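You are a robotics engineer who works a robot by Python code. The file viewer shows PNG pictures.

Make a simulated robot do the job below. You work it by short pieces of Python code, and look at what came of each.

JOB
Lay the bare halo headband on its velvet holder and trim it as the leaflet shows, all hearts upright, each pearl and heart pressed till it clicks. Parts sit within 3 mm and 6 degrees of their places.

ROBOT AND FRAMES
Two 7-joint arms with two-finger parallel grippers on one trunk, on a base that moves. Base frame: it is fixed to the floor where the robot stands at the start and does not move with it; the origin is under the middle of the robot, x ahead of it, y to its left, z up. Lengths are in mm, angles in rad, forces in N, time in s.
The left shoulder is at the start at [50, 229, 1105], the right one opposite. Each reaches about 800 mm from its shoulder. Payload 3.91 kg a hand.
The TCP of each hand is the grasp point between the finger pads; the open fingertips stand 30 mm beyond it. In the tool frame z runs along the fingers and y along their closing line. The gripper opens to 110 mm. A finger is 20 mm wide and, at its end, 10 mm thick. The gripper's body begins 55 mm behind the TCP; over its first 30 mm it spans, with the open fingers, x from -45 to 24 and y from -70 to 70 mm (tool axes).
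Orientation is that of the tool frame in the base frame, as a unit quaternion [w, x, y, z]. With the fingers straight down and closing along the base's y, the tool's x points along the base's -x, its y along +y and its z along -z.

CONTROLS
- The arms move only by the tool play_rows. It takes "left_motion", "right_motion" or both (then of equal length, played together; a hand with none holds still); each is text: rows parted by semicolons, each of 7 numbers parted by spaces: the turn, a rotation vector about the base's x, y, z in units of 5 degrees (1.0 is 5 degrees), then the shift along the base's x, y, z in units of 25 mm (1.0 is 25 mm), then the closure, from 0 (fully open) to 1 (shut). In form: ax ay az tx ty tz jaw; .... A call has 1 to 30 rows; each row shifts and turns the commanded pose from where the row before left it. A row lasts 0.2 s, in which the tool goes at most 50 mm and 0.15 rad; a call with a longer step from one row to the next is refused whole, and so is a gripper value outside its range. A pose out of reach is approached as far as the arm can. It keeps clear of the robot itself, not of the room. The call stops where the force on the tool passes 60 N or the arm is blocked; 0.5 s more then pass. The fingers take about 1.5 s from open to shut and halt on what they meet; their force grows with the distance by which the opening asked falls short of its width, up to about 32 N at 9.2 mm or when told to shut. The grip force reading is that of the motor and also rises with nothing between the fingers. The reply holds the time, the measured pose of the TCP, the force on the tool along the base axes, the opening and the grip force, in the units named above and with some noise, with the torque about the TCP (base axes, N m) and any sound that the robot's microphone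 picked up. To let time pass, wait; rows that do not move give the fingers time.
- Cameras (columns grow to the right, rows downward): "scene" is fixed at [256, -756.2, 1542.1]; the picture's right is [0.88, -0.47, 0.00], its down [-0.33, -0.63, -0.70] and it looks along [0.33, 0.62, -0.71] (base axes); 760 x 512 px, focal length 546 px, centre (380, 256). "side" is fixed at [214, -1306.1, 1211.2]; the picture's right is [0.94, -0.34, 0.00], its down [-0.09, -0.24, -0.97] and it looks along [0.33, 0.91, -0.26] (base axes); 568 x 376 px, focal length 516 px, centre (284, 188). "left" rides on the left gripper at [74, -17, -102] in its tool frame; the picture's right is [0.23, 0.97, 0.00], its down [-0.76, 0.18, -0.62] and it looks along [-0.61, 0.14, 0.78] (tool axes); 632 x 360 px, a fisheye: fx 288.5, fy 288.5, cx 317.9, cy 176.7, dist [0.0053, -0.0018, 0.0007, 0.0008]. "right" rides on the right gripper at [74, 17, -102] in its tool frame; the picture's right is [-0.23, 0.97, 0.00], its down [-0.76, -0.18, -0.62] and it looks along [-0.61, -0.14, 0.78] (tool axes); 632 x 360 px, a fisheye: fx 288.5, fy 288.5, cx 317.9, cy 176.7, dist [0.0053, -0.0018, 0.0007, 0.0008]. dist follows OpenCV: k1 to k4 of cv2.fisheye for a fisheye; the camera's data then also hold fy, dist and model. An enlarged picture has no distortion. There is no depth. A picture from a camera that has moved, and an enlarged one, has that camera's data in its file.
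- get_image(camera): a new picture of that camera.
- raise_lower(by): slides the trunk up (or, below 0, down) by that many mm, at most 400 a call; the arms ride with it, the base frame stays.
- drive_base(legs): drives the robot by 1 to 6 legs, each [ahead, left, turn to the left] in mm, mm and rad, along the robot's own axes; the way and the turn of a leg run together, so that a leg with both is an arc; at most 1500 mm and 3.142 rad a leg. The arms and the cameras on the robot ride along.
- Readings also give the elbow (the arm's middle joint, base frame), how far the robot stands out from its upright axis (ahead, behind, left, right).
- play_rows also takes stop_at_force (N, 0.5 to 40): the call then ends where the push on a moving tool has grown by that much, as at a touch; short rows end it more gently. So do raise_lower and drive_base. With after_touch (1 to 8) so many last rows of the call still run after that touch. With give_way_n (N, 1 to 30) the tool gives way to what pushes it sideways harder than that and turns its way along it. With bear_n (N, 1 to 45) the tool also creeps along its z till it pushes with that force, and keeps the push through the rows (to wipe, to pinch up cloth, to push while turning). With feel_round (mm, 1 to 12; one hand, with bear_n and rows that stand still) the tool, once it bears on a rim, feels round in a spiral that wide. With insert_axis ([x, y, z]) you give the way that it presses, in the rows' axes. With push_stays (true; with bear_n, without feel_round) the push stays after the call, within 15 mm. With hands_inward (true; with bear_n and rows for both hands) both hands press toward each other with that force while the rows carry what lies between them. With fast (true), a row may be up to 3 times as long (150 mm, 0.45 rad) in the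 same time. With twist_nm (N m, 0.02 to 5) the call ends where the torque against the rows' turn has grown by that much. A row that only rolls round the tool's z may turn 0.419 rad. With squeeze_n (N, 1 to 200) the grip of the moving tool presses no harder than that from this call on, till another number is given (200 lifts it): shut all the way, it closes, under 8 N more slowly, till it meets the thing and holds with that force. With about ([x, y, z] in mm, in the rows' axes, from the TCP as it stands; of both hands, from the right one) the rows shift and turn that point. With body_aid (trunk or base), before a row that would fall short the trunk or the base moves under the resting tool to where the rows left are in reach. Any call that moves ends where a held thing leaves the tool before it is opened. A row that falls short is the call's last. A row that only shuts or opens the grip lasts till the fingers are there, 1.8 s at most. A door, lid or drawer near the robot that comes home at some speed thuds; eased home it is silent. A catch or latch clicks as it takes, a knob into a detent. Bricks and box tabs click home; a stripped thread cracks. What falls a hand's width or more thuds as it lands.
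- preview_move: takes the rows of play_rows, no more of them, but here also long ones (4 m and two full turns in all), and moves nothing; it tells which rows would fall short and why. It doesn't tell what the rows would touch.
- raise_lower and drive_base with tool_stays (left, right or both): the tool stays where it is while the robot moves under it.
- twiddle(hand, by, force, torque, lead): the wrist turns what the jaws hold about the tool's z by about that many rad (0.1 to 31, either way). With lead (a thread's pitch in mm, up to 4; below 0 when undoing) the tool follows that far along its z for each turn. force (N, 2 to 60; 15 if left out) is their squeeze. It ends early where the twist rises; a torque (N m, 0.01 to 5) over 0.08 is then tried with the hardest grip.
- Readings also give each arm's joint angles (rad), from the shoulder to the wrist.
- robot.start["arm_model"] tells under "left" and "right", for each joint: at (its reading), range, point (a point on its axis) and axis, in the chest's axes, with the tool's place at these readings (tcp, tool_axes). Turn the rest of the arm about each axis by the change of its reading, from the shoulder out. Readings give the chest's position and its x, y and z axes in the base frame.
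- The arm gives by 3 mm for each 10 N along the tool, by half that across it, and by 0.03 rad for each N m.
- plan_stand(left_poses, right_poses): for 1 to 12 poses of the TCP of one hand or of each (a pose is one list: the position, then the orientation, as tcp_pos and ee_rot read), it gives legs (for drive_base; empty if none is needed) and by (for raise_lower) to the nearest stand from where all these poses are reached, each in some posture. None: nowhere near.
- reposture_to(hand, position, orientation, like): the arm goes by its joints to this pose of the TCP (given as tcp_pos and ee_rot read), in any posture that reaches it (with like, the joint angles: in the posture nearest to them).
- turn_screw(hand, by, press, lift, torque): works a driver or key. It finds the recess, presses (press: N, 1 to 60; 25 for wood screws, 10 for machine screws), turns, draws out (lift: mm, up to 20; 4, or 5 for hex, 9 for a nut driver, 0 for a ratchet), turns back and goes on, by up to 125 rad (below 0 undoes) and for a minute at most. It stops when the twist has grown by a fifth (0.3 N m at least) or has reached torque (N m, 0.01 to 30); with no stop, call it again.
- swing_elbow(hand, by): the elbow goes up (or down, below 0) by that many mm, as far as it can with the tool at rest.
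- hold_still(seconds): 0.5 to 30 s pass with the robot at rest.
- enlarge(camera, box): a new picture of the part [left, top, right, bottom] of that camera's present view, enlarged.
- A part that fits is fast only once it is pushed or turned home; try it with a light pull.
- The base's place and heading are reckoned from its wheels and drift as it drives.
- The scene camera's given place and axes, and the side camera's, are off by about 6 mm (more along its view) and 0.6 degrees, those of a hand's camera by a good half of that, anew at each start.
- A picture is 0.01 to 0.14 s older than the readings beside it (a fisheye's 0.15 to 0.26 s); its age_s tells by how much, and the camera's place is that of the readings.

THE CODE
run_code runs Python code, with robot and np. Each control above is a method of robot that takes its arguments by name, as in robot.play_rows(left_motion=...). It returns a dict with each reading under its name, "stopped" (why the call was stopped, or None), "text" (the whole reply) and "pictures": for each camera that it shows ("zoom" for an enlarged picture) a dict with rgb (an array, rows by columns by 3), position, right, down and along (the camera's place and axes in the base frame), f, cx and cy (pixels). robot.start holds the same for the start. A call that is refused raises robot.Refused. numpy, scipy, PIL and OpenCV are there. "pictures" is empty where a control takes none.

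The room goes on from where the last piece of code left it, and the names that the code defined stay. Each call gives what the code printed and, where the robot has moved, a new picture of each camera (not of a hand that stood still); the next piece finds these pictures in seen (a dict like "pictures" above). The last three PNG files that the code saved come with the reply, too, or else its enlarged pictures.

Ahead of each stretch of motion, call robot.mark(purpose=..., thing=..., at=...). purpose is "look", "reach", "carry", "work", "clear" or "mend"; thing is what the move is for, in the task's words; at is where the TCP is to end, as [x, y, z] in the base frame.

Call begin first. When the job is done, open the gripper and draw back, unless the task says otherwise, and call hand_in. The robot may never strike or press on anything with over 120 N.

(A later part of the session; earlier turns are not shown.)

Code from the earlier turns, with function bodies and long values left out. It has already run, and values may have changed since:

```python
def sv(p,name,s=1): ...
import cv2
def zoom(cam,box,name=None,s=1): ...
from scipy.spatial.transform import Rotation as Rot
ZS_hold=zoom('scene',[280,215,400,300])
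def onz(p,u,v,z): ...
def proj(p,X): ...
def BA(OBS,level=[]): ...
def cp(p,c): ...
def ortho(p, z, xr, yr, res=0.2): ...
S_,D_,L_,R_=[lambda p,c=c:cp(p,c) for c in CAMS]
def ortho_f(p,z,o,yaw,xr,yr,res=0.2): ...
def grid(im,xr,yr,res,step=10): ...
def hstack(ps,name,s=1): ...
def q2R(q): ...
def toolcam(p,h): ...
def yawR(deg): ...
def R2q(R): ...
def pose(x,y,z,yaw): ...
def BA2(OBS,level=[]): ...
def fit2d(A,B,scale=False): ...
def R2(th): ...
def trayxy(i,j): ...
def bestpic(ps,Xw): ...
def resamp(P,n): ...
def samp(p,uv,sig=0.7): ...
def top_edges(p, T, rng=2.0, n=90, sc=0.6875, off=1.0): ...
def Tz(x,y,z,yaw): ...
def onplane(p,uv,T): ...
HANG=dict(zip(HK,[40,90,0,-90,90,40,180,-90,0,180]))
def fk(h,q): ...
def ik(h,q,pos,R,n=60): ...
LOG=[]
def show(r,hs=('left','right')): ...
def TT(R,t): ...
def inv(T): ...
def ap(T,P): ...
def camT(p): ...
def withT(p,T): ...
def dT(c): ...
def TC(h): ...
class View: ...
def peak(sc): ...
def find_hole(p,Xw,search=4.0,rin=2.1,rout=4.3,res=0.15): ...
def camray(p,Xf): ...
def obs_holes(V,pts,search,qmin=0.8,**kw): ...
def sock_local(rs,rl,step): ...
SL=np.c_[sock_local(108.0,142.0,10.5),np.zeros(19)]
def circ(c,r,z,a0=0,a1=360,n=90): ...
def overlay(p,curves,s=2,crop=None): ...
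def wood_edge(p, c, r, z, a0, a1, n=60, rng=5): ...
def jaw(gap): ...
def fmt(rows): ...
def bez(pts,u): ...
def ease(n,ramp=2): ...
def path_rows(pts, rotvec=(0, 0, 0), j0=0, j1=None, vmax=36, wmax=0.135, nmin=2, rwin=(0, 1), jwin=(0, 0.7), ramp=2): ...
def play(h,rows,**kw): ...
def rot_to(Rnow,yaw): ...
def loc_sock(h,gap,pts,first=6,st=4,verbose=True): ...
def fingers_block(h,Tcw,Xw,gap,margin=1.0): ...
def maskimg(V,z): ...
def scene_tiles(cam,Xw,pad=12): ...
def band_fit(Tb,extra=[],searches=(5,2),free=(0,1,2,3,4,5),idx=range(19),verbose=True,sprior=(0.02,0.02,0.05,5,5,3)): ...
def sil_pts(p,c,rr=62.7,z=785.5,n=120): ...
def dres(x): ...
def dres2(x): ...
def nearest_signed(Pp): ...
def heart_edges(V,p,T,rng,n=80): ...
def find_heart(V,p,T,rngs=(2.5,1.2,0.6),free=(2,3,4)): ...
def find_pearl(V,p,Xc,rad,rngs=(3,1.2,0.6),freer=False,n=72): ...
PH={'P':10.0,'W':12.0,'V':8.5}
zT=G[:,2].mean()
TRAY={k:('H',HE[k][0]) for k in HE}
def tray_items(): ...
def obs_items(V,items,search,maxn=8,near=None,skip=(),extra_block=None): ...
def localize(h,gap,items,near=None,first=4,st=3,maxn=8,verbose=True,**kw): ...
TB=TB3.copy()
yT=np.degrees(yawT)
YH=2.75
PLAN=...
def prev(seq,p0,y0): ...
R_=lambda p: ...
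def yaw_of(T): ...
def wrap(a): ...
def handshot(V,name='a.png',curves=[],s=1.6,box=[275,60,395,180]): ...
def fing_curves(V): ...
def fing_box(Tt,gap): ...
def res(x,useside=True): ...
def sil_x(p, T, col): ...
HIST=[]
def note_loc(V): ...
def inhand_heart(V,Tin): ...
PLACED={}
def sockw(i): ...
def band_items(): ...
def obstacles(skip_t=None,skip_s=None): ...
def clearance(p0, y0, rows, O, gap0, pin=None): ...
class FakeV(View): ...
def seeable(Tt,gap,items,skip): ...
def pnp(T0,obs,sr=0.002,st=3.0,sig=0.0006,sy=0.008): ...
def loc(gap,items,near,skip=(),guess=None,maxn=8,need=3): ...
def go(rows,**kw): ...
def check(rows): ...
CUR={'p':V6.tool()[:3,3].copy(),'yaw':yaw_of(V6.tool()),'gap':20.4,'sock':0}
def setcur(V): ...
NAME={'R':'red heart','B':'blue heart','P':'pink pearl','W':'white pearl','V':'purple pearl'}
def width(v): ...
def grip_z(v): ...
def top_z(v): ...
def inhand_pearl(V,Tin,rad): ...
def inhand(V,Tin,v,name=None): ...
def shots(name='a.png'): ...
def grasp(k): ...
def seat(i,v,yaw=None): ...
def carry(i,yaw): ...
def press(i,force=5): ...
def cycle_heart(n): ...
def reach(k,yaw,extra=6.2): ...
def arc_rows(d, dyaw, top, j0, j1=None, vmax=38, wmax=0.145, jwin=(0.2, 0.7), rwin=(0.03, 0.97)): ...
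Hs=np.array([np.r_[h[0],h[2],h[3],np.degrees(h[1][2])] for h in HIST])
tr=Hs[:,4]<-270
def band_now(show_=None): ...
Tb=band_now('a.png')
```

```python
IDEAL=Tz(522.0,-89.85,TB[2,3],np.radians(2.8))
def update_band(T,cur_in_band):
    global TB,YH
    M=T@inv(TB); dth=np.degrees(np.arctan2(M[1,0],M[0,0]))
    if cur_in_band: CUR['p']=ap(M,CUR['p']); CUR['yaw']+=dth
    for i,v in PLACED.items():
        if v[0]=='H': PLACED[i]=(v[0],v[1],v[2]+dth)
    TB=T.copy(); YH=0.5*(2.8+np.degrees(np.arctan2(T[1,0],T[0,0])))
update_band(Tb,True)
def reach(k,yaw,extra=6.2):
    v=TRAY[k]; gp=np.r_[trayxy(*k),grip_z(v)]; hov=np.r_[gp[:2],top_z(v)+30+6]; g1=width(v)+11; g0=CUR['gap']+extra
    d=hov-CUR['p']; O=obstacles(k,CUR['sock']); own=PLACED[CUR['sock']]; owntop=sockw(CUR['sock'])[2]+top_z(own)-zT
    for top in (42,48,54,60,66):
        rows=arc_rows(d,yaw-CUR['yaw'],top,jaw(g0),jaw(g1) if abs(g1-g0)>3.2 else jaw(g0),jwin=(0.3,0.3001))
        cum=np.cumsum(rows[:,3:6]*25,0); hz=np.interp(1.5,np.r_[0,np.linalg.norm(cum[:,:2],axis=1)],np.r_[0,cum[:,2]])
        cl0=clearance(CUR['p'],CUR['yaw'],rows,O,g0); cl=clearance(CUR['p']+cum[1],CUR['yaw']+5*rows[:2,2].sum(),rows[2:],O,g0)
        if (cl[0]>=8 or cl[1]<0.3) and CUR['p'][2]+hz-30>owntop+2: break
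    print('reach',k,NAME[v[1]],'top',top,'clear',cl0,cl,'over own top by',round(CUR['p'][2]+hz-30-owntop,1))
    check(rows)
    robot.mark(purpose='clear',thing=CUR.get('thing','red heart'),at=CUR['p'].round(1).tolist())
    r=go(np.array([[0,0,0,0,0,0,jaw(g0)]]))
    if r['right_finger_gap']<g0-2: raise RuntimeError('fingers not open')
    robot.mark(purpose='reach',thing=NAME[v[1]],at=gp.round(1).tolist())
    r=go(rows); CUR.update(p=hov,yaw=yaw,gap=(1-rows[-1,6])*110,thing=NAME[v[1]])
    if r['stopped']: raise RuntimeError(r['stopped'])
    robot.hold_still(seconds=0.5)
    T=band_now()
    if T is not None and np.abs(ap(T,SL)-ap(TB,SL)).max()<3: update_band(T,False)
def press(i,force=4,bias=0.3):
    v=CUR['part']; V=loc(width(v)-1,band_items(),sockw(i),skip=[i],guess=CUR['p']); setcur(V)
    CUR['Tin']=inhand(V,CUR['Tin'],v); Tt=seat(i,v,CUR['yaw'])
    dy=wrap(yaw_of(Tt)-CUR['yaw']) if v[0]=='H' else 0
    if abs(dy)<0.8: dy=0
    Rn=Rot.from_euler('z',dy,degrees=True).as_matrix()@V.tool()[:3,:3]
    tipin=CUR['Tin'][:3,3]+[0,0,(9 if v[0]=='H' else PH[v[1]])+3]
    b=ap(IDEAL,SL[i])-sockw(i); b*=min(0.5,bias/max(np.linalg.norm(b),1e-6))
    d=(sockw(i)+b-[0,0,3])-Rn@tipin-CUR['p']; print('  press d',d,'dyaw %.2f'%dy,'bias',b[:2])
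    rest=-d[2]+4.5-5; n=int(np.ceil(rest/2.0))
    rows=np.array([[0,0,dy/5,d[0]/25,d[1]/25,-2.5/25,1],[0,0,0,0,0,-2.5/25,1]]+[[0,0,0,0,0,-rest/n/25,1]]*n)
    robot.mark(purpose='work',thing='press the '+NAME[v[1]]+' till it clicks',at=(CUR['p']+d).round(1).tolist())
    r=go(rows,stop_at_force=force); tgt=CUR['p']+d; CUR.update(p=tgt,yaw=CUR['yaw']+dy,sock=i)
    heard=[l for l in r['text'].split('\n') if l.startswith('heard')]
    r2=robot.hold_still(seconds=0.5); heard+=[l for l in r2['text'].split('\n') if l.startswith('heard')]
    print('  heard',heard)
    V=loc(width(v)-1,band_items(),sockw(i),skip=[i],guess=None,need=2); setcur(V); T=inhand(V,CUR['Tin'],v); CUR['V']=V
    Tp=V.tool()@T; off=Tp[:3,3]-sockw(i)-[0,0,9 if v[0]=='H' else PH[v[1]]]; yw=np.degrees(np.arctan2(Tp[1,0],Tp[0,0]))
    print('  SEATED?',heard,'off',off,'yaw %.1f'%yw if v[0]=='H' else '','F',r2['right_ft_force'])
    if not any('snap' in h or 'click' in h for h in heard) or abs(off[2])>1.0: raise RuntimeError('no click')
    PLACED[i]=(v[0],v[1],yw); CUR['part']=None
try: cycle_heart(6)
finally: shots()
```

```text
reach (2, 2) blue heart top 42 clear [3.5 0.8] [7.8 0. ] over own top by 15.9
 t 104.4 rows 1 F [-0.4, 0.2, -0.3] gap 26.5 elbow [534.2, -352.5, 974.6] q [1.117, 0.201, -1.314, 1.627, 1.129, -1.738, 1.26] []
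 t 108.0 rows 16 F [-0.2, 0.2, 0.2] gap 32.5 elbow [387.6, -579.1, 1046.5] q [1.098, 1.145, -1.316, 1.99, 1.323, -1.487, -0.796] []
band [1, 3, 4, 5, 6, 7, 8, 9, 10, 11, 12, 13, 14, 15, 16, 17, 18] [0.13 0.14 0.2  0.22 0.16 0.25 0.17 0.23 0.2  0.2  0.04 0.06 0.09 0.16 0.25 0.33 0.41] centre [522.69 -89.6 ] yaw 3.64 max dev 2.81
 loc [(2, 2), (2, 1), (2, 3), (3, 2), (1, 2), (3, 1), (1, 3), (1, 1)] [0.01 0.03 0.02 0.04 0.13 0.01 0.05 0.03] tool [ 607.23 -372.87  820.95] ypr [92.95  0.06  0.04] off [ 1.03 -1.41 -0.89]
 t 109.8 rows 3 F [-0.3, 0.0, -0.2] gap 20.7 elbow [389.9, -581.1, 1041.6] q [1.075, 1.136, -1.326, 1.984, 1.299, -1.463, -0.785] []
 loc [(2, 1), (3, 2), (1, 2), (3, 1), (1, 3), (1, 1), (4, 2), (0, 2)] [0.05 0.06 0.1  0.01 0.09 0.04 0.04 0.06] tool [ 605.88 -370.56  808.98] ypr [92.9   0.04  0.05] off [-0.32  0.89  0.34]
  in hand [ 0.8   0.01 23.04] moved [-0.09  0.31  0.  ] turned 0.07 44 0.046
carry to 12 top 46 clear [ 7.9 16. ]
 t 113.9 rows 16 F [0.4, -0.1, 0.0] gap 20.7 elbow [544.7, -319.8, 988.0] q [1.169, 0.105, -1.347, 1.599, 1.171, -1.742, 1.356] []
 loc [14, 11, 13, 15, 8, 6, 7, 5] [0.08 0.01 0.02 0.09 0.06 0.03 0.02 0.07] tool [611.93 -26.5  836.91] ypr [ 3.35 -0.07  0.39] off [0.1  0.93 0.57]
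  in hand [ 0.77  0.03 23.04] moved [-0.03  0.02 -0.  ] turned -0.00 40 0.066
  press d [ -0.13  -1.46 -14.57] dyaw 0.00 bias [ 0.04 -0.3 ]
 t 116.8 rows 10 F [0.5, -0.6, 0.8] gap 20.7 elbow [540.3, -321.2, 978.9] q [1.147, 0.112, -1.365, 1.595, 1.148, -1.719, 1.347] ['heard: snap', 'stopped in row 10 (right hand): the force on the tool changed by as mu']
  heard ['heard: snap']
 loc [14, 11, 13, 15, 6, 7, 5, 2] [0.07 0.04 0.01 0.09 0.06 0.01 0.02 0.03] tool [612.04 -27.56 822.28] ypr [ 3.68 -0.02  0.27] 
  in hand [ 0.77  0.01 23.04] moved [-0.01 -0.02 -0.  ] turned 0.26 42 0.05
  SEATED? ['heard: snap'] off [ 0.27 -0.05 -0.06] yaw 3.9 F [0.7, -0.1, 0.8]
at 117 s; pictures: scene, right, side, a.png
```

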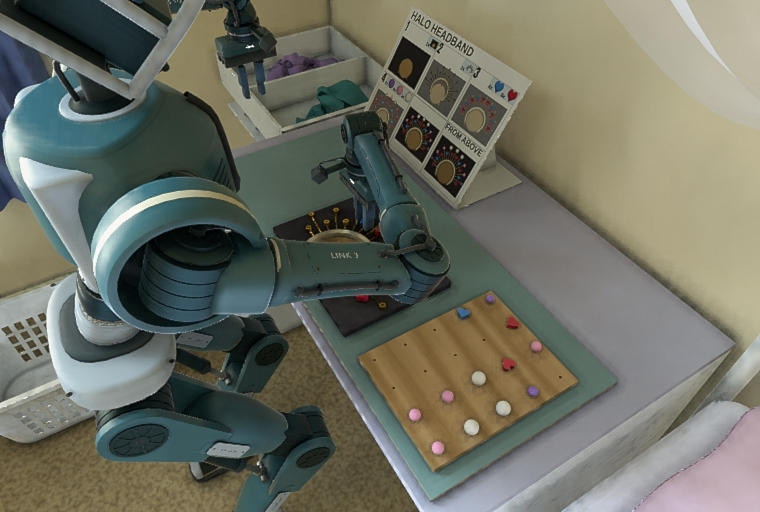

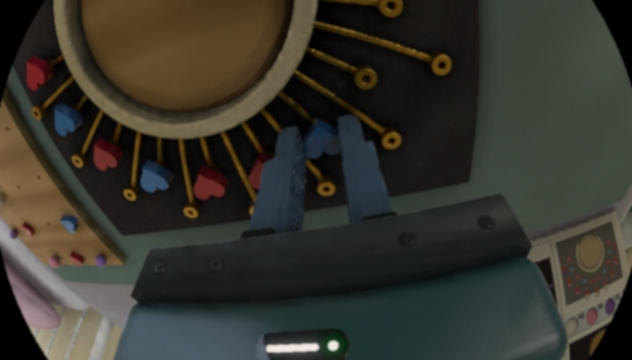

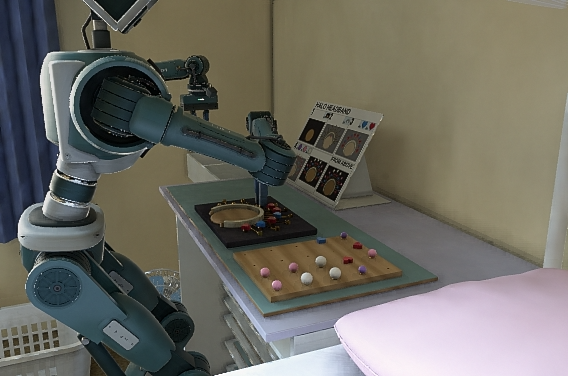

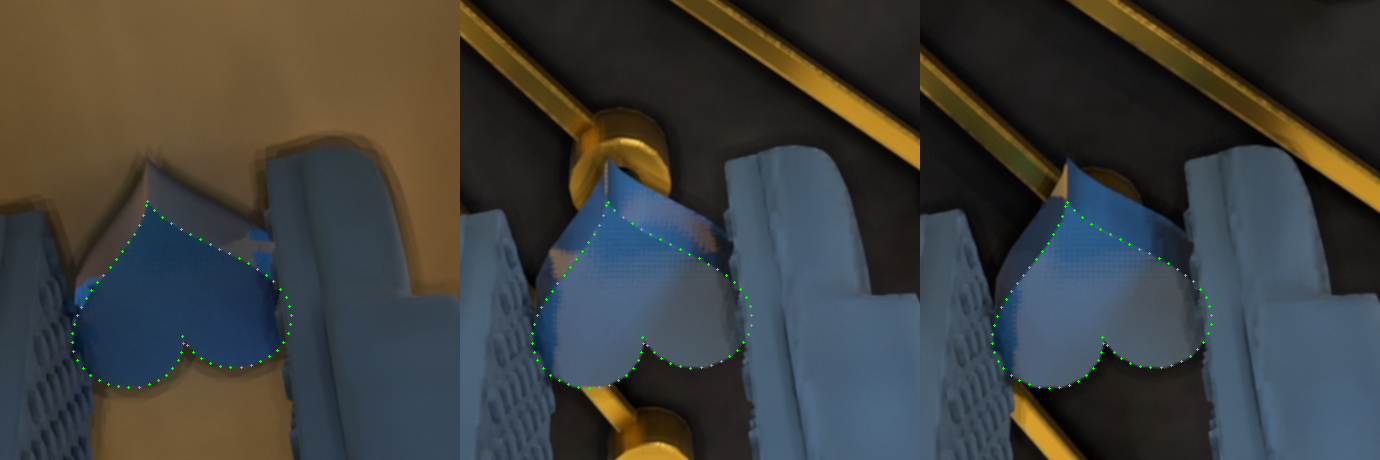

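```python
try: cycle_heart(7)
finally: shots()
```

```text
reach (3, 1) red heart top 42 clear [1. 0.] [7.1 0. ] over own top by 11.4
 t 117.9 rows 1 F [0.2, 1.4, -0.5] gap 26.6 elbow [540.3, -321.2, 978.9] q [1.147, 0.112, -1.365, 1.595, 1.148, -1.719, 1.347] []
 t 121.5 rows 16 F [0.2, 0.2, -1.3] gap 32.6 elbow [397.9, -567.3, 1016.6] q [0.972, 1.07, -1.058, 1.689, 1.293, -1.576, 2.079] []
band [0, 1, 2, 3, 4, 5, 6, 7, 8, 9, 10, 11, 12, 13, 14, 15, 16, 17, 18] [0.18 0.17 0.15 0.2  0.18 0.25 0.18 0.26 0.15 0.29 0.2  0.14 0.21 0.11 0.11 0.17 0.21 0.31 0.41] centre [521.6  -89.78] yaw 3.33 max dev 1.71
 loc [(3, 1), (2, 1), (3, 0), (4, 1), (3, 2), (2, 2), (4, 0), (1, 1)] [0.05 0.07 0.08 0.06 0.34 0.09 0.04 0.06] tool [ 667.71 -430.19  821.89] ypr [-87.75  -0.12   0.24] off [-1.34 -1.72  0.05]
 t 123.3 rows 3 F [0.1, 0.4, -0.5] gap 20.4 elbow [398.4, -568.1, 1020.9] q [0.984, 1.063, -1.107, 1.669, 1.295, -1.539, 2.066] []
 loc [(2, 1), (4, 1), (2, 2), (4, 2), (4, 0), (1, 2), (1, 3)] [0.08 0.02 0.14 0.04 0.05 0.   0.04] tool [ 669.16 -428.86  808.87] ypr [-87.27   0.04  -0.06] off [ 0.12 -0.39  0.23]
  in hand [ 0.27  0.04 22.93] moved [-0.11  0.11 -0.  ] turned 0.06 40 0.042
carry to 14 top 46 clear [ 9.1 16. ]
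 t 127.5 rows 16 F [-0.6, -0.4, -1.0] gap 20.4 elbow [548.3, -296.8, 994.9] q [1.199, 0.031, -1.412, 1.614, 1.201, -1.724, 1.468] []
 loc [16, 15, 17, 10, 8, 9, 7, 4] [0.09 0.02 0.07 0.08 0.05 0.01 0.02 0.06] tool [583.75   0.85 837.44] ypr [ 3.05 -0.1   0.02] off [1.2  1.28 1.21]
  in hand [ 0.23  0.01 22.93] moved [-0.04 -0.03 -0.  ] turned 0.17 38 0.065
  press d [ -1.05  -1.43 -15.21] dyaw 0.00 bias [ 0.27 -0.14]
 t 130.3 rows 10 F [-0.3, 0.4, 0.6] gap 20.4 elbow [542.4, -297.8, 983.1] q [1.175, 0.04, -1.431, 1.609, 1.176, -1.702, 1.463] ['heard: snap', 'stopped in row 9 (right hand): the force on the tool changed by as muc']
  heard ['heard: snap']
 loc [16, 15, 17, 10, 8, 7, 5, 3] [0.13 0.01 0.09 0.08 0.08 0.03 0.   0.1 ] tool [582.62  -0.44 822.24] ypr [ 3.23 -0.11 -0.04] 
  in hand [ 0.2  -0.03 22.93] moved [-0.03 -0.04  0.  ] turned 0.16 36 0.06
  SEATED? ['heard: snap'] off [ 0.2  -0.07  0.  ] yaw 3.7 F [3.0, 1.4, 1.2]
at 131 s; pictures: scene, right, side, a.png
```

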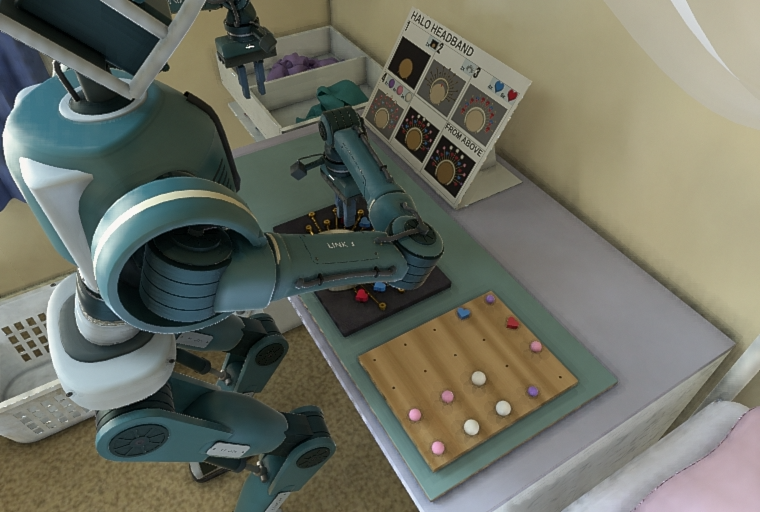

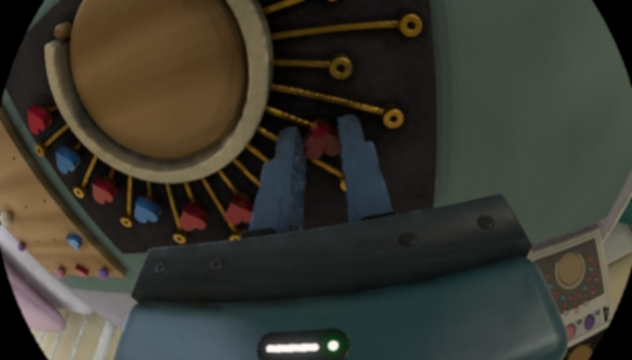

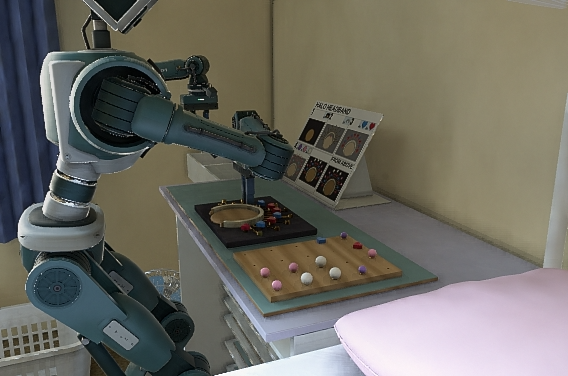

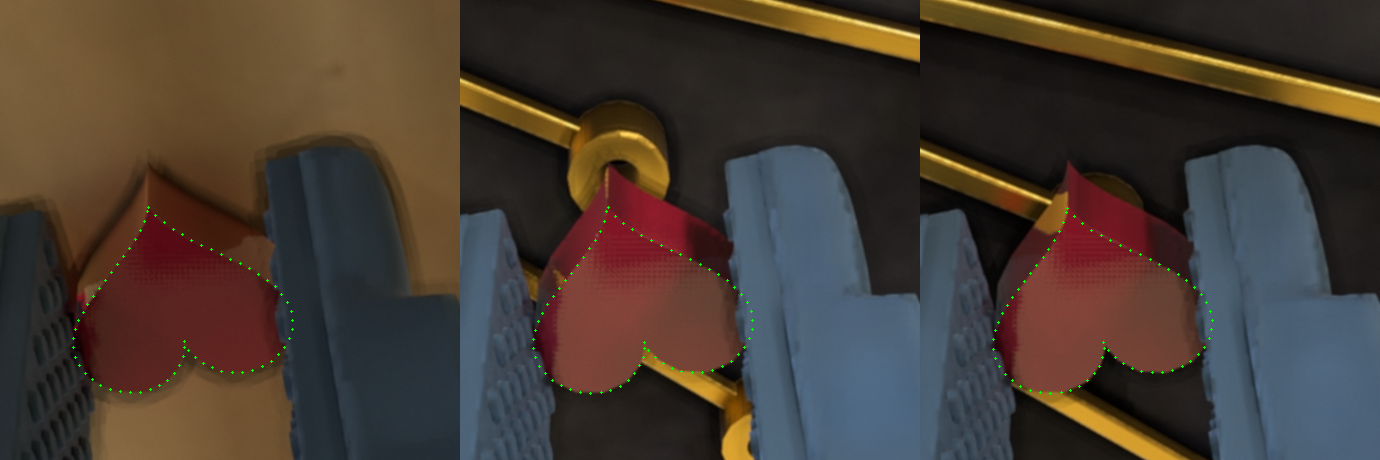

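```python
def holder_now():
    p=S_(zoom('scene',[280,215,400,300])); a=ZS_hold['rgb'].astype(np.float32).mean(2); b=p['rgb'].astype(np.float32).mean(2); out=[]
    for nm,(u,v) in (('pegL',(160,231)),('pegR',(297,428)),('rim',(200,362))):
        t=a[v-22:v+22,u-22:u+10] if nm!='rim' else a[v-30:v+30,u-30:u+30]; o=(22,22) if nm!='rim' else (30,30)
        w=b[v-o[0]-10:v-o[0]+t.shape[0]+10,u-o[1]-10:u-o[1]+t.shape[1]+10]
        i,j,q=peak(cv2.matchTemplate(w,t,cv2.TM_CCOEFF_NORMED)); out.append((nm,(onz(p,u+j-10,v+i-10,788)-onz(p,u,v,788))[:2].round(2).tolist(),round(float(q),2)))
    print('holder shift',out); return p
k,i,g=PLAN[8]
try:
    reach(k,yT+HANG[k]+g); holder_now(); grasp(k); carry(i,YH); press(i)
finally: shots()
```

```text
reach (3, 3) blue heart top 42 clear [4.9 0.6] [8.5 0. ] over own top by 12.6
 t 131.4 rows 1 F [-0.8, -0.3, 0.5] gap 26.5 elbow [546.4, -300.4, 982.2] q [1.175, 0.044, -1.433, 1.62, 1.173, -1.702, 1.468] []
 t 134.6 rows 14 F [0.6, -0.2, -1.2] gap 32.3 elbow [453.1, -528.8, 1022.9] q [1.161, 0.867, -1.318, 1.785, 1.304, -1.566, 0.145] []
band [0, 1, 2, 3, 4, 5, 6, 7, 8, 9, 10, 11, 12, 13, 14, 15, 16, 17, 18] [0.2  0.12 0.17 0.18 0.19 0.26 0.16 0.26 0.18 0.25 0.18 0.2  0.11 0.15 0.2  0.16 0.26 0.35 0.41] centre [521.39 -89.8 ] yaw 3.17 max dev 1.53
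holder shift [('pegL', [-0.04, -0.06], 0.96), ('pegR', [-0.13, -0.11], 0.94), ('rim', [0.02, 0.02], 1.0)]
 loc [(3, 3), (2, 3), (3, 2), (4, 2), (3, 1), (4, 1), (3, 0), (4, 0)] [0.11 0.15 0.14 0.01 0.07 0.11 0.08 0.05] tool [ 663.8  -309.36  820.28] ypr [42.34  0.15  0.11] off [ 0.58 -0.75 -1.56]
 t 136.3 rows 3 F [0.1, 0.0, -0.1] gap 20.7 elbow [455.0, -529.3, 1017.0] q [1.143, 0.86, -1.326, 1.78, 1.285, -1.548, 0.148] []
 loc [(2, 3), (3, 2), (4, 2), (3, 1), (4, 1), (4, 0)] [0.06 0.13 0.04 0.06 0.08 0.1 ] tool [ 663.05 -307.97  810.2 ] ypr [42.3   0.21  0.07] off [-0.17  0.64  1.57]
  in hand [ 0.01 -0.02 24.27] moved [-0.21  0.6  -0.  ] turned 0.68 41 0.038
carry to 16 top 46 clear [13.6 11.8]
 t 140.0 rows 14 F [-0.4, -0.4, -0.2] gap 20.7 elbow [545.5, -284.6, 997.1] q [1.22, -0.007, -1.471, 1.686, 1.23, -1.705, 1.614] []
 loc [18, 17, 13, 8, 2, 5, 3, 1] [0.1  0.07 0.04 0.13 0.05 0.02 0.02 0.07] tool [546.48  15.78 836.47] ypr [2.11 0.06 0.11] off [ 0.1   0.5  -1.09]
  in hand [-0.06 -0.03 24.27] moved [-0.07 -0.01 -0.  ] turned 0.19 39 0.051
  press d [  0.07  -0.58 -12.91] dyaw 0.00 bias [ 0.3  -0.05]
 t 142.8 rows 9 F [0.6, 1.3, -0.8] gap 20.7 elbow [548.4, -286.6, 994.8] q [1.199, 0.0, -1.489, 1.679, 1.208, -1.684, 1.606] ['heard: snap', 'stopped in row 9 (right hand): the force on the tool changed by as muc']
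  heard ['heard: snap']
 loc [18, 17, 6, 3] [0.05 0.04 0.1  0.12] tool [546.55  15.12 823.53] ypr [2.3  0.07 0.24] 
  in hand [-0.09 -0.07 24.26] moved [-0.02 -0.04 -0.  ] turned 0.13 36 0.048
  SEATED? ['heard: snap'] off [ 0.32 -0.14 -0.03] yaw 3.8 F [1.3, 2.0, -0.2]
at 143 s; pictures: scene, right, side, a.png
```

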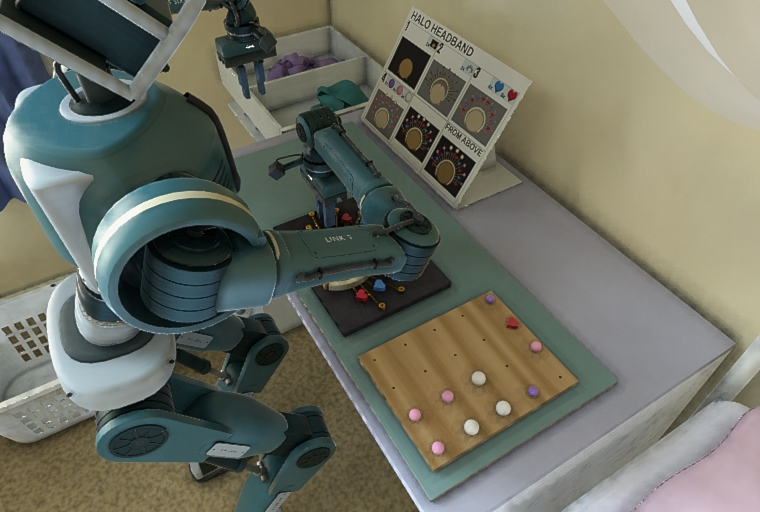

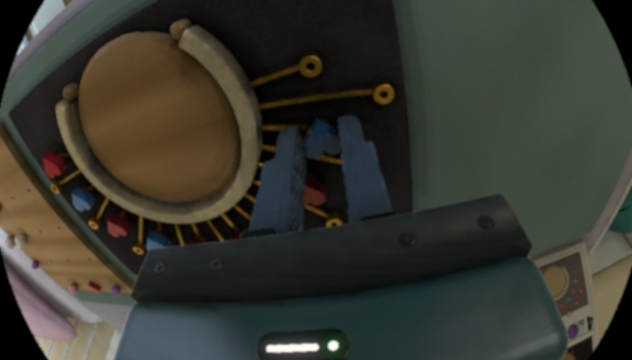

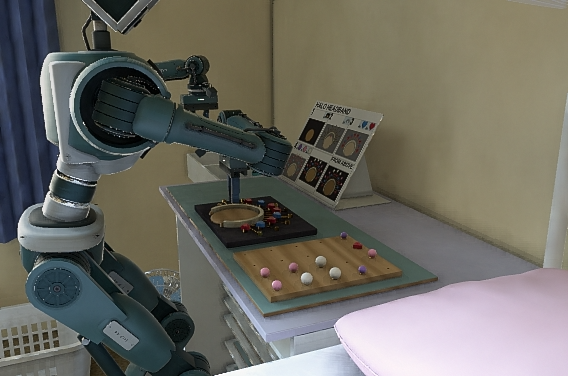

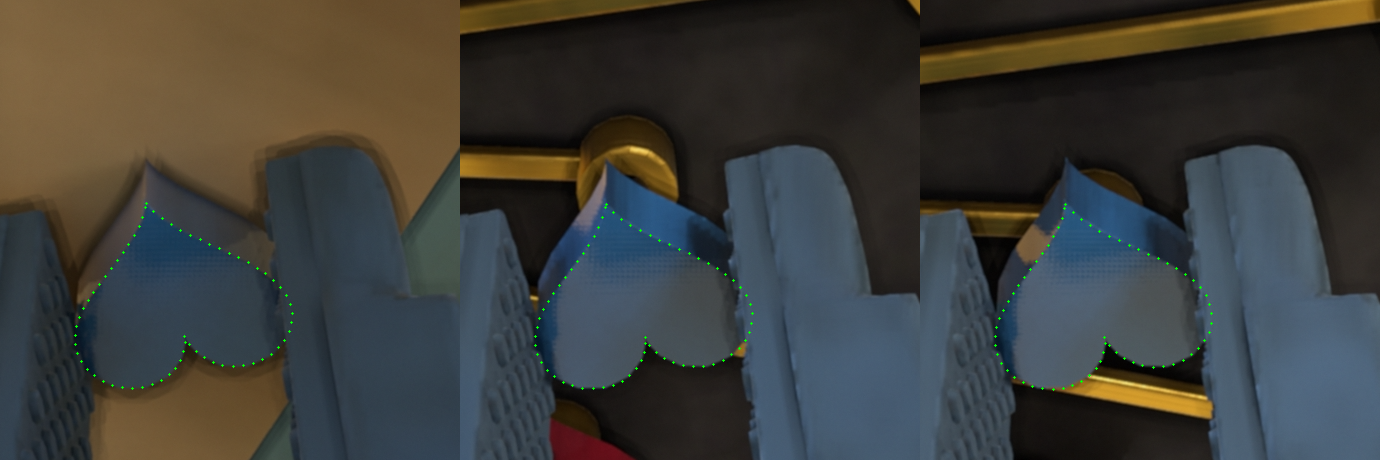

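```python
k,i,g=PLAN[9]
try:
    reach(k,yT+HANG[k]+g); robot.hold_still(seconds=0.5); grasp(k); carry(i,YH); robot.hold_still(seconds=0.5)
    V=loc(20.8,band_items(),sockw(i),skip=[i],guess=CUR['p'],maxn=12,need=2); T=inhand(V,CUR['Tin'],CUR['part'])
    handshot(V,'b.png',[(circ(sockw(i),5.35,sockw(i)[2],n=40),(0,255,0)),(circ(sockw(i),2.2,sockw(i)[2],n=16),(0,255,0))],s=1.5)
finally: shots()
```

```text
reach (4, 2) red heart top 42 clear [7.7 0. ] [12.4  0. ] over own top by 12.3
 t 143.9 rows 1 F [1.0, 0.2, 0.9] gap 26.6 elbow [543.3, -286.8, 988.3] q [1.197, 0.003, -1.489, 1.688, 1.206, -1.684, 1.609] []
 t 147.6 rows 16 F [0.1, 0.2, 0.0] gap 32.6 elbow [463.9, -524.2, 1028.8] q [1.21, 0.843, -1.302, 1.484, 1.337, -1.546, 0.564] []
band [0, 1, 3, 4, 5, 6, 7, 8, 9, 10, 11, 12, 13, 14, 15, 16, 17, 18] [0.17 0.11 0.18 0.15 0.25 0.21 0.28 0.11 0.24 0.17 0.17 0.17 0.12 0.22 0.18 0.31 0.31 0.39] centre [521.26 -90.05] yaw 2.91 max dev 1.02
 loc [(4, 2), (4, 3), (3, 2), (4, 1), (3, 1), (4, 0), (3, 0), (2, 0)] [0.05 0.15 0.28 0.07 0.09 0.03 0.05 0.1 ] tool [ 724.26 -368.41  823.42] ypr [2.55 0.18 0.08] off [-1.8  -2.78  1.58]
 t 150.2 rows 5 F [-0.3, 0.0, -0.4] gap 20.6 elbow [470.3, -522.8, 1024.3] q [1.187, 0.822, -1.309, 1.456, 1.319, -1.52, 0.56] []
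 loc [(4, 3), (3, 2), (4, 1), (3, 1), (4, 0), (3, 0), (2, 0)] [0.14 0.3  0.05 0.11 0.04 0.05 0.12] tool [ 727.14 -365.36  807.78] ypr [2.57 0.21 0.03] off [ 1.08  0.27 -0.86]
  in hand [ 1.1   0.05 21.85] moved [0.09 0.28 0.  ] turned -0.15 38 0.094
carry to 18 top 46 clear [12.3 14.9]
 t 154.5 rows 17 F [0.2, -0.6, 0.7] gap 20.6 elbow [544.3, -279.2, 985.7] q [1.183, -0.024, -1.489, 1.791, 1.208, -1.733, 1.716] []
 loc [16, 3, 1] [0.   0.06 0.05] tool [507.59  17.98 834.06] ypr [ 3.01 -0.06  0.25] off [-0.94  0.93 -1.08]
  in hand [ 1.05  0.06 21.85] moved [-0.05  0.01 -0.  ] turned -0.09 40 0.08
at 156 s; pictures: scene, right, side, b.png, a.png
```

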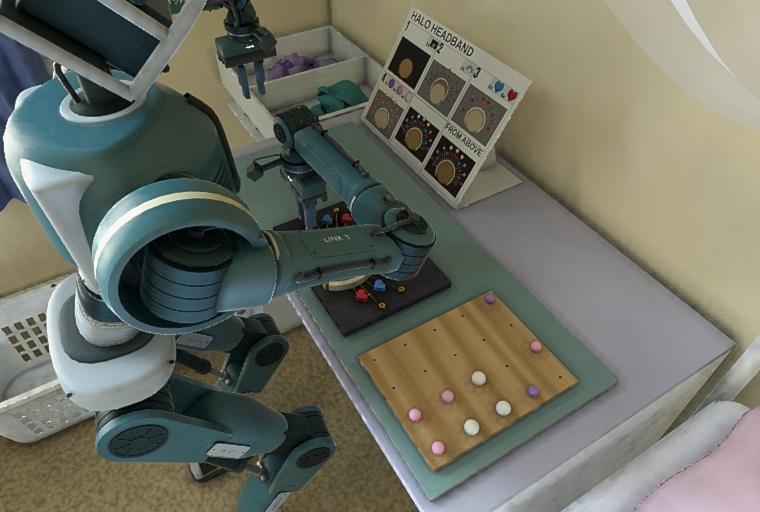

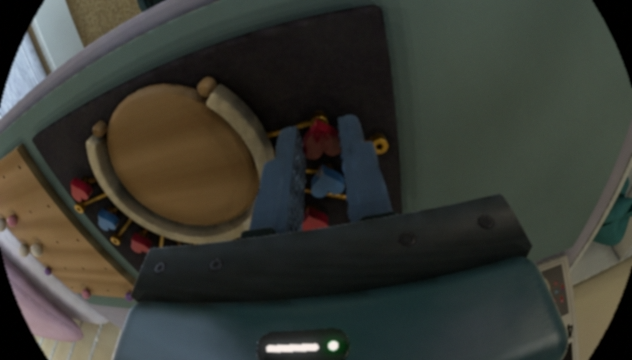

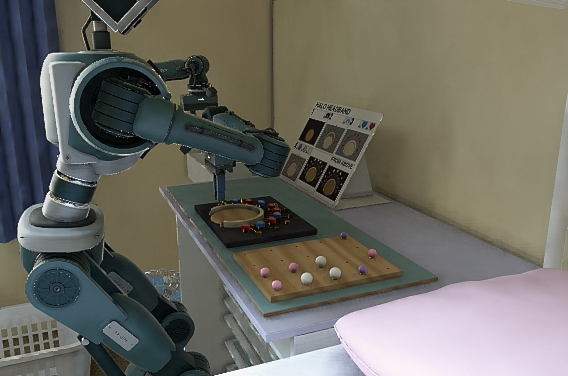

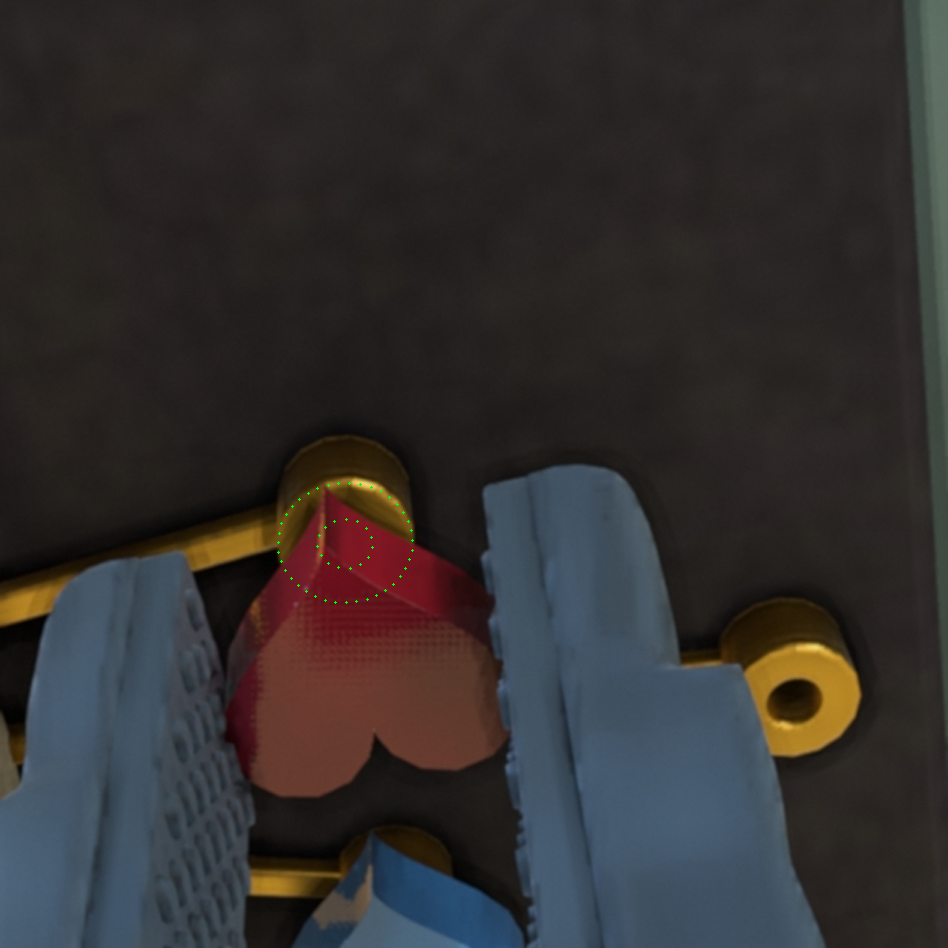

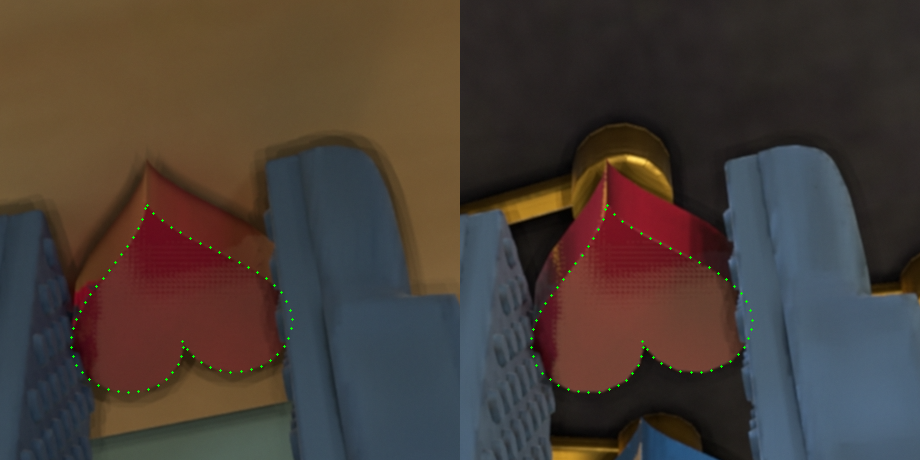

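```python
p=withT(V.tile(sockw(17),8),V.T); Xf,q=find_hole(p,sockw(17),1.5,rout=3.0); print(Xf-sockw(17),q)
assert np.linalg.norm(Xf-sockw(17))<0.6
try: press(18,bias=0.15)
finally: shots()
```

```text
[-0.21 -0.03  0.  ] 0.96170336
 loc [16, 3, 1] [0.   0.06 0.05] tool [507.59  17.98 834.06] ypr [ 3.01 -0.06  0.25] off [-0.93  0.93 -1.08]
  in hand [ 1.05  0.05 21.85] moved [-0.05  0.   -0.  ] turned -0.02 39 0.072
  press d [  0.92  -1.04 -12.91] dyaw 0.00 bias [0.15 0.04]
 t 157.2 rows 9 F [0.2, -0.8, 0.3] gap 20.6 elbow [544.4, -284.1, 982.6] q [1.175, -0.021, -1.497, 1.78, 1.197, -1.723, 1.703] ['stopped in row 6 (right hand): the force on the tool changed by as muc']
  heard []
 loc [16, 3, 1] [0.   0.02 0.02] tool [509.55  18.04 828.03] ypr [ 3.03 -0.    0.26] 
  in hand [ 1.06  0.03 21.85] moved [ 0.01 -0.02  0.  ] turned 0.08 41 0.064
  SEATED? [] off [1.15 1.06 6.88] yaw 3.2 F [-0.1, 0.4, 1.2]
Traceback (most recent call last):
  File "code56", line 4, in <module>
    try: press(18,bias=0.15)
         ~~~~~^^^^^^^^^^^^^^
  File "code52", line 49, in press
    if not any('snap' in h or 'click' in h for h in heard) or abs(off[2])>1.0: raise RuntimeError('no click')
                                                                               ^^^^^^^^^^^^^^^^^^^^^^^^^^^^^^
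RuntimeError: no click
at 158 s; pictures: scene, right, side, a.png
```

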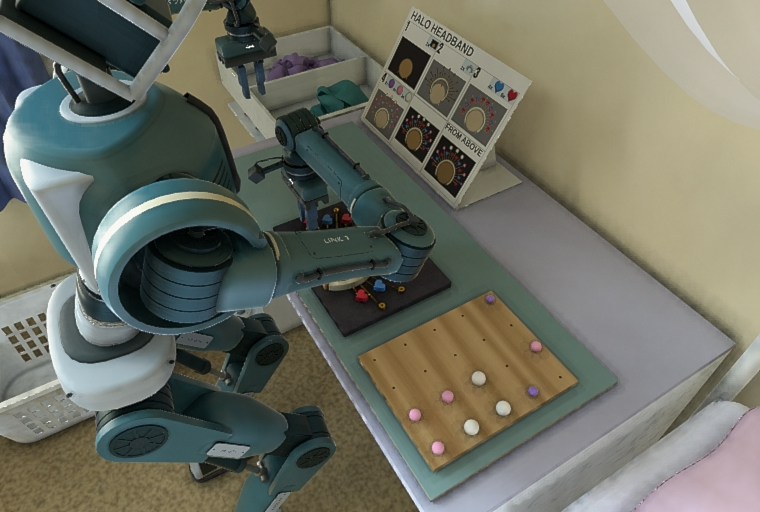

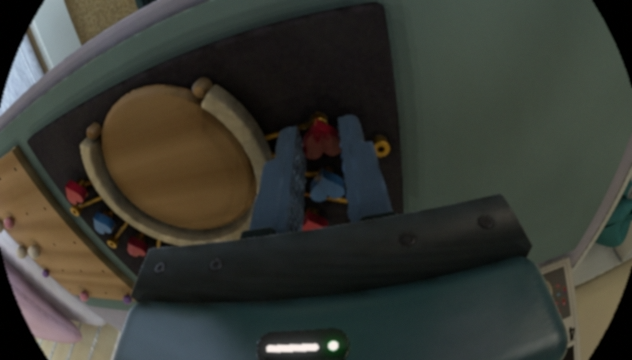

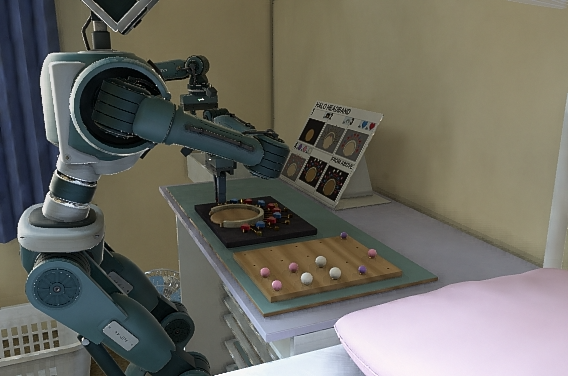

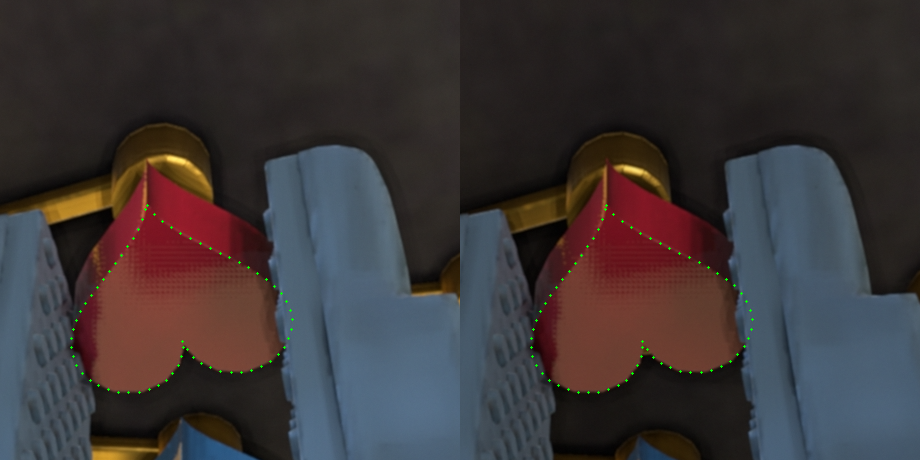

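```python
def pin_error(i,V):
    v=CUR['part']; tipin=CUR['Tin'][:3,3]+[0,0,(9 if v[0]=='H' else PH[v[1]])+3]
    return ap(V.tool(),tipin)-(sockw(i)-[0,0,3])
e=pin_error(18,CUR['V']); print(e)
robot.mark(purpose='mend',thing='red heart: line its pin up with the socket',at=(CUR['p']-e).round(1).tolist())
r=go(np.array([[0,0,0,0,0,1.0/25,1],[0,0,0,-e[0]/25,-e[1]/25,0.2/25,1]])); r=robot.hold_still(seconds=0.6); print(r['right_ft_force'],r['chest position'],r['chest axes'])
V=loc(20.8,band_items(),sockw(18),skip=[18],guess=CUR['p'],maxn=12,need=2); print(pin_error(18,V))
p=withT(V.tile(sockw(17),8),V.T); Xf,q=find_hole(p,sockw(17),1.5,rout=3.0); print(Xf-sockw(17),q)
print([ (l['time_s'],l['chest position']) for l in LOG[-8:]])
```

```text
[1.15 1.13 6.88]
 t 158.5 rows 2 F [0.0, 0.5, 0.5] gap 20.6 elbow [543.5, -282.4, 985.9] q [1.175, -0.017, -1.496, 1.789, 1.197, -1.724, 1.707] []
[0.3, 0.7, -0.3] [206.8, -77.8, 1100.7] [[1.0, 0.0003, 0.0], [-0.0003, 1.0, 0.0], [0.0, 0.0, 1.0]]
 loc [16, 17, 4, 3, 1] [0.09 0.06 0.13 0.06 0.07] tool [508.87  16.68 828.21] ypr [ 2.97 -0.03  0.21] off [-0.68 -1.36  0.18]
[ 0.48 -0.25  7.06]
[-0.07 -0.03  0.  ] 0.9609973
[(140.0, [207.3, -76.5, 1102.2]), (142.8, [207.3, -76.5, 1102.2]), (143.9, [207.2, -76.5, 1102.2]), (147.6, [206.5, -78.4, 1102.4]), (150.2, [206.5, -78.4, 1102.4]), (154.5, [206.9, -77.9, 1100.7]), (157.2, [206.8, -77.9, 1100.7]), (158.5, [206.9, -77.8, 1100.7])]
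at 159 s; pictures: scene, side, 563_zoom.png, 564_zoom.png
```

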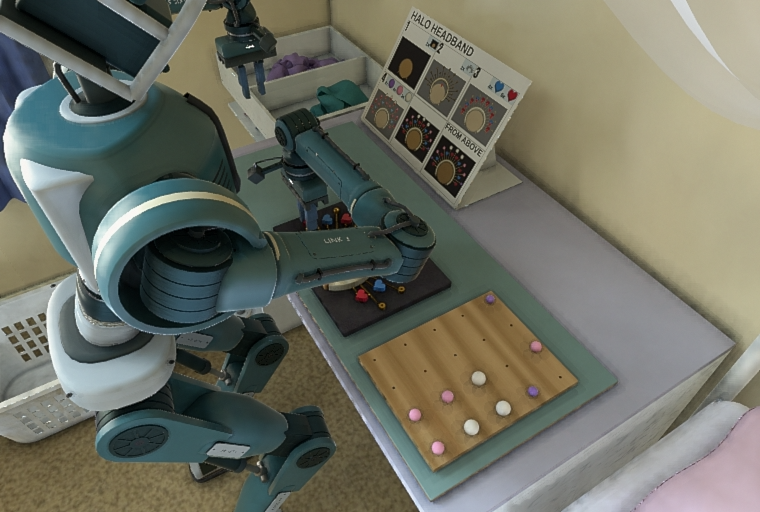

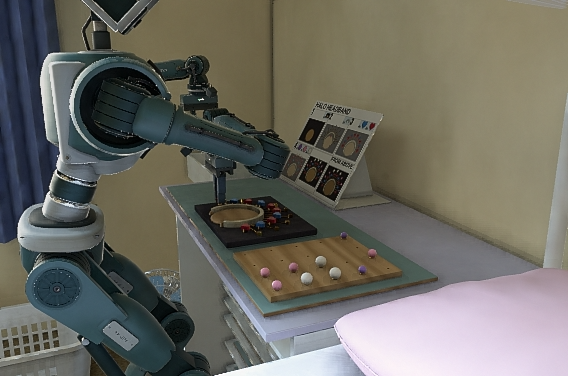

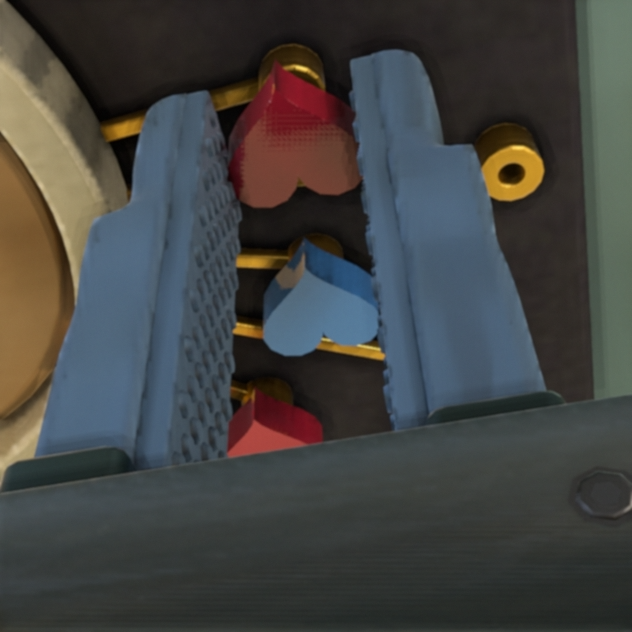

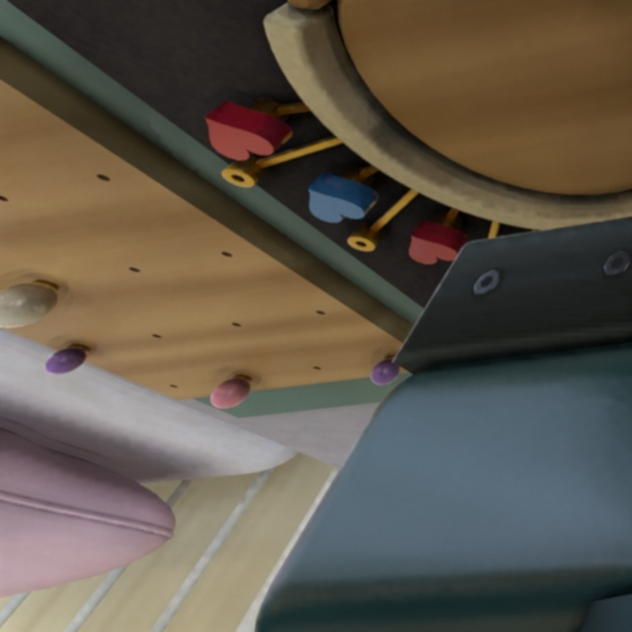

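```python
def push_home(i,V,force=4,corr=0.8,b=np.zeros(3)):
    v=CUR['part']; setcur(V); e=pin_error(i,V)-b; tot=e[2]+4.5; n=int(np.ceil((tot-0.5)/2.0))
    rows=np.array([[0,0,0,-corr*e[0]/25,-corr*e[1]/25,-0.5/25,1]]+[[0,0,0,0,0,-(tot-0.5)/n/25,1]]*n)
    robot.mark(purpose='work',thing='press the '+NAME[v[1]]+' till it clicks',at=(CUR['p']-e).round(1).tolist())
    r=go(rows,stop_at_force=force); CUR.update(p=CUR['p']-e,sock=i)
    heard=[l for l in r['text'].split('\n') if l.startswith('heard')]
    r2=robot.hold_still(seconds=0.5); heard+=[l for l in r2['text'].split('\n') if l.startswith('heard')]
    CUR['heard']=heard; print('  heard',heard)
    V=loc(width(v)-1,band_items(),sockw(i),skip=[i],guess=None,need=2); setcur(V); T=inhand(V,CUR['Tin'],v); CUR['V']=V
    Tp=V.tool()@T; off=Tp[:3,3]-sockw(i)-[0,0,9 if v[0]=='H' else PH[v[1]]]; yw=np.degrees(np.arctan2(Tp[1,0],Tp[0,0]))
    print('  SEATED?',heard,'off',off,'yaw %.1f'%yw if v[0]=='H' else '','F',r2['right_ft_force'])
    if not any('snap' in h or 'click' in h for h in heard) or abs(off[2])>1.0: raise RuntimeError('no click')
    PLACED[i]=(v[0],v[1],yw); CUR['part']=None
try: push_home(18,V)
finally: shots()
```

```text
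t 161.1 rows 7 F [0.3, 0.1, 0.2] gap 20.6 elbow [540.6, -281.8, 979.4] q [1.164, -0.017, -1.508, 1.78, 1.185, -1.714, 1.702] ['heard: snap', 'stopped in row 7 (right hand): the force on the tool changed by as muc']
  heard ['heard: snap']
 loc [16, 3, 1] [0.01 0.08 0.06] tool [508.7   17.02 820.96] ypr [2.89 0.04 0.13] 
  in hand [ 1.06  0.03 21.85] moved [ 0.01 -0.02  0.  ] turned 0.37 39 0.082
  SEATED? ['heard: snap'] off [ 0.28 -0.   -0.18] yaw 3.3 F [0.8, 0.3, 0.2]
at 162 s; pictures: scene, right, side, a.png
```

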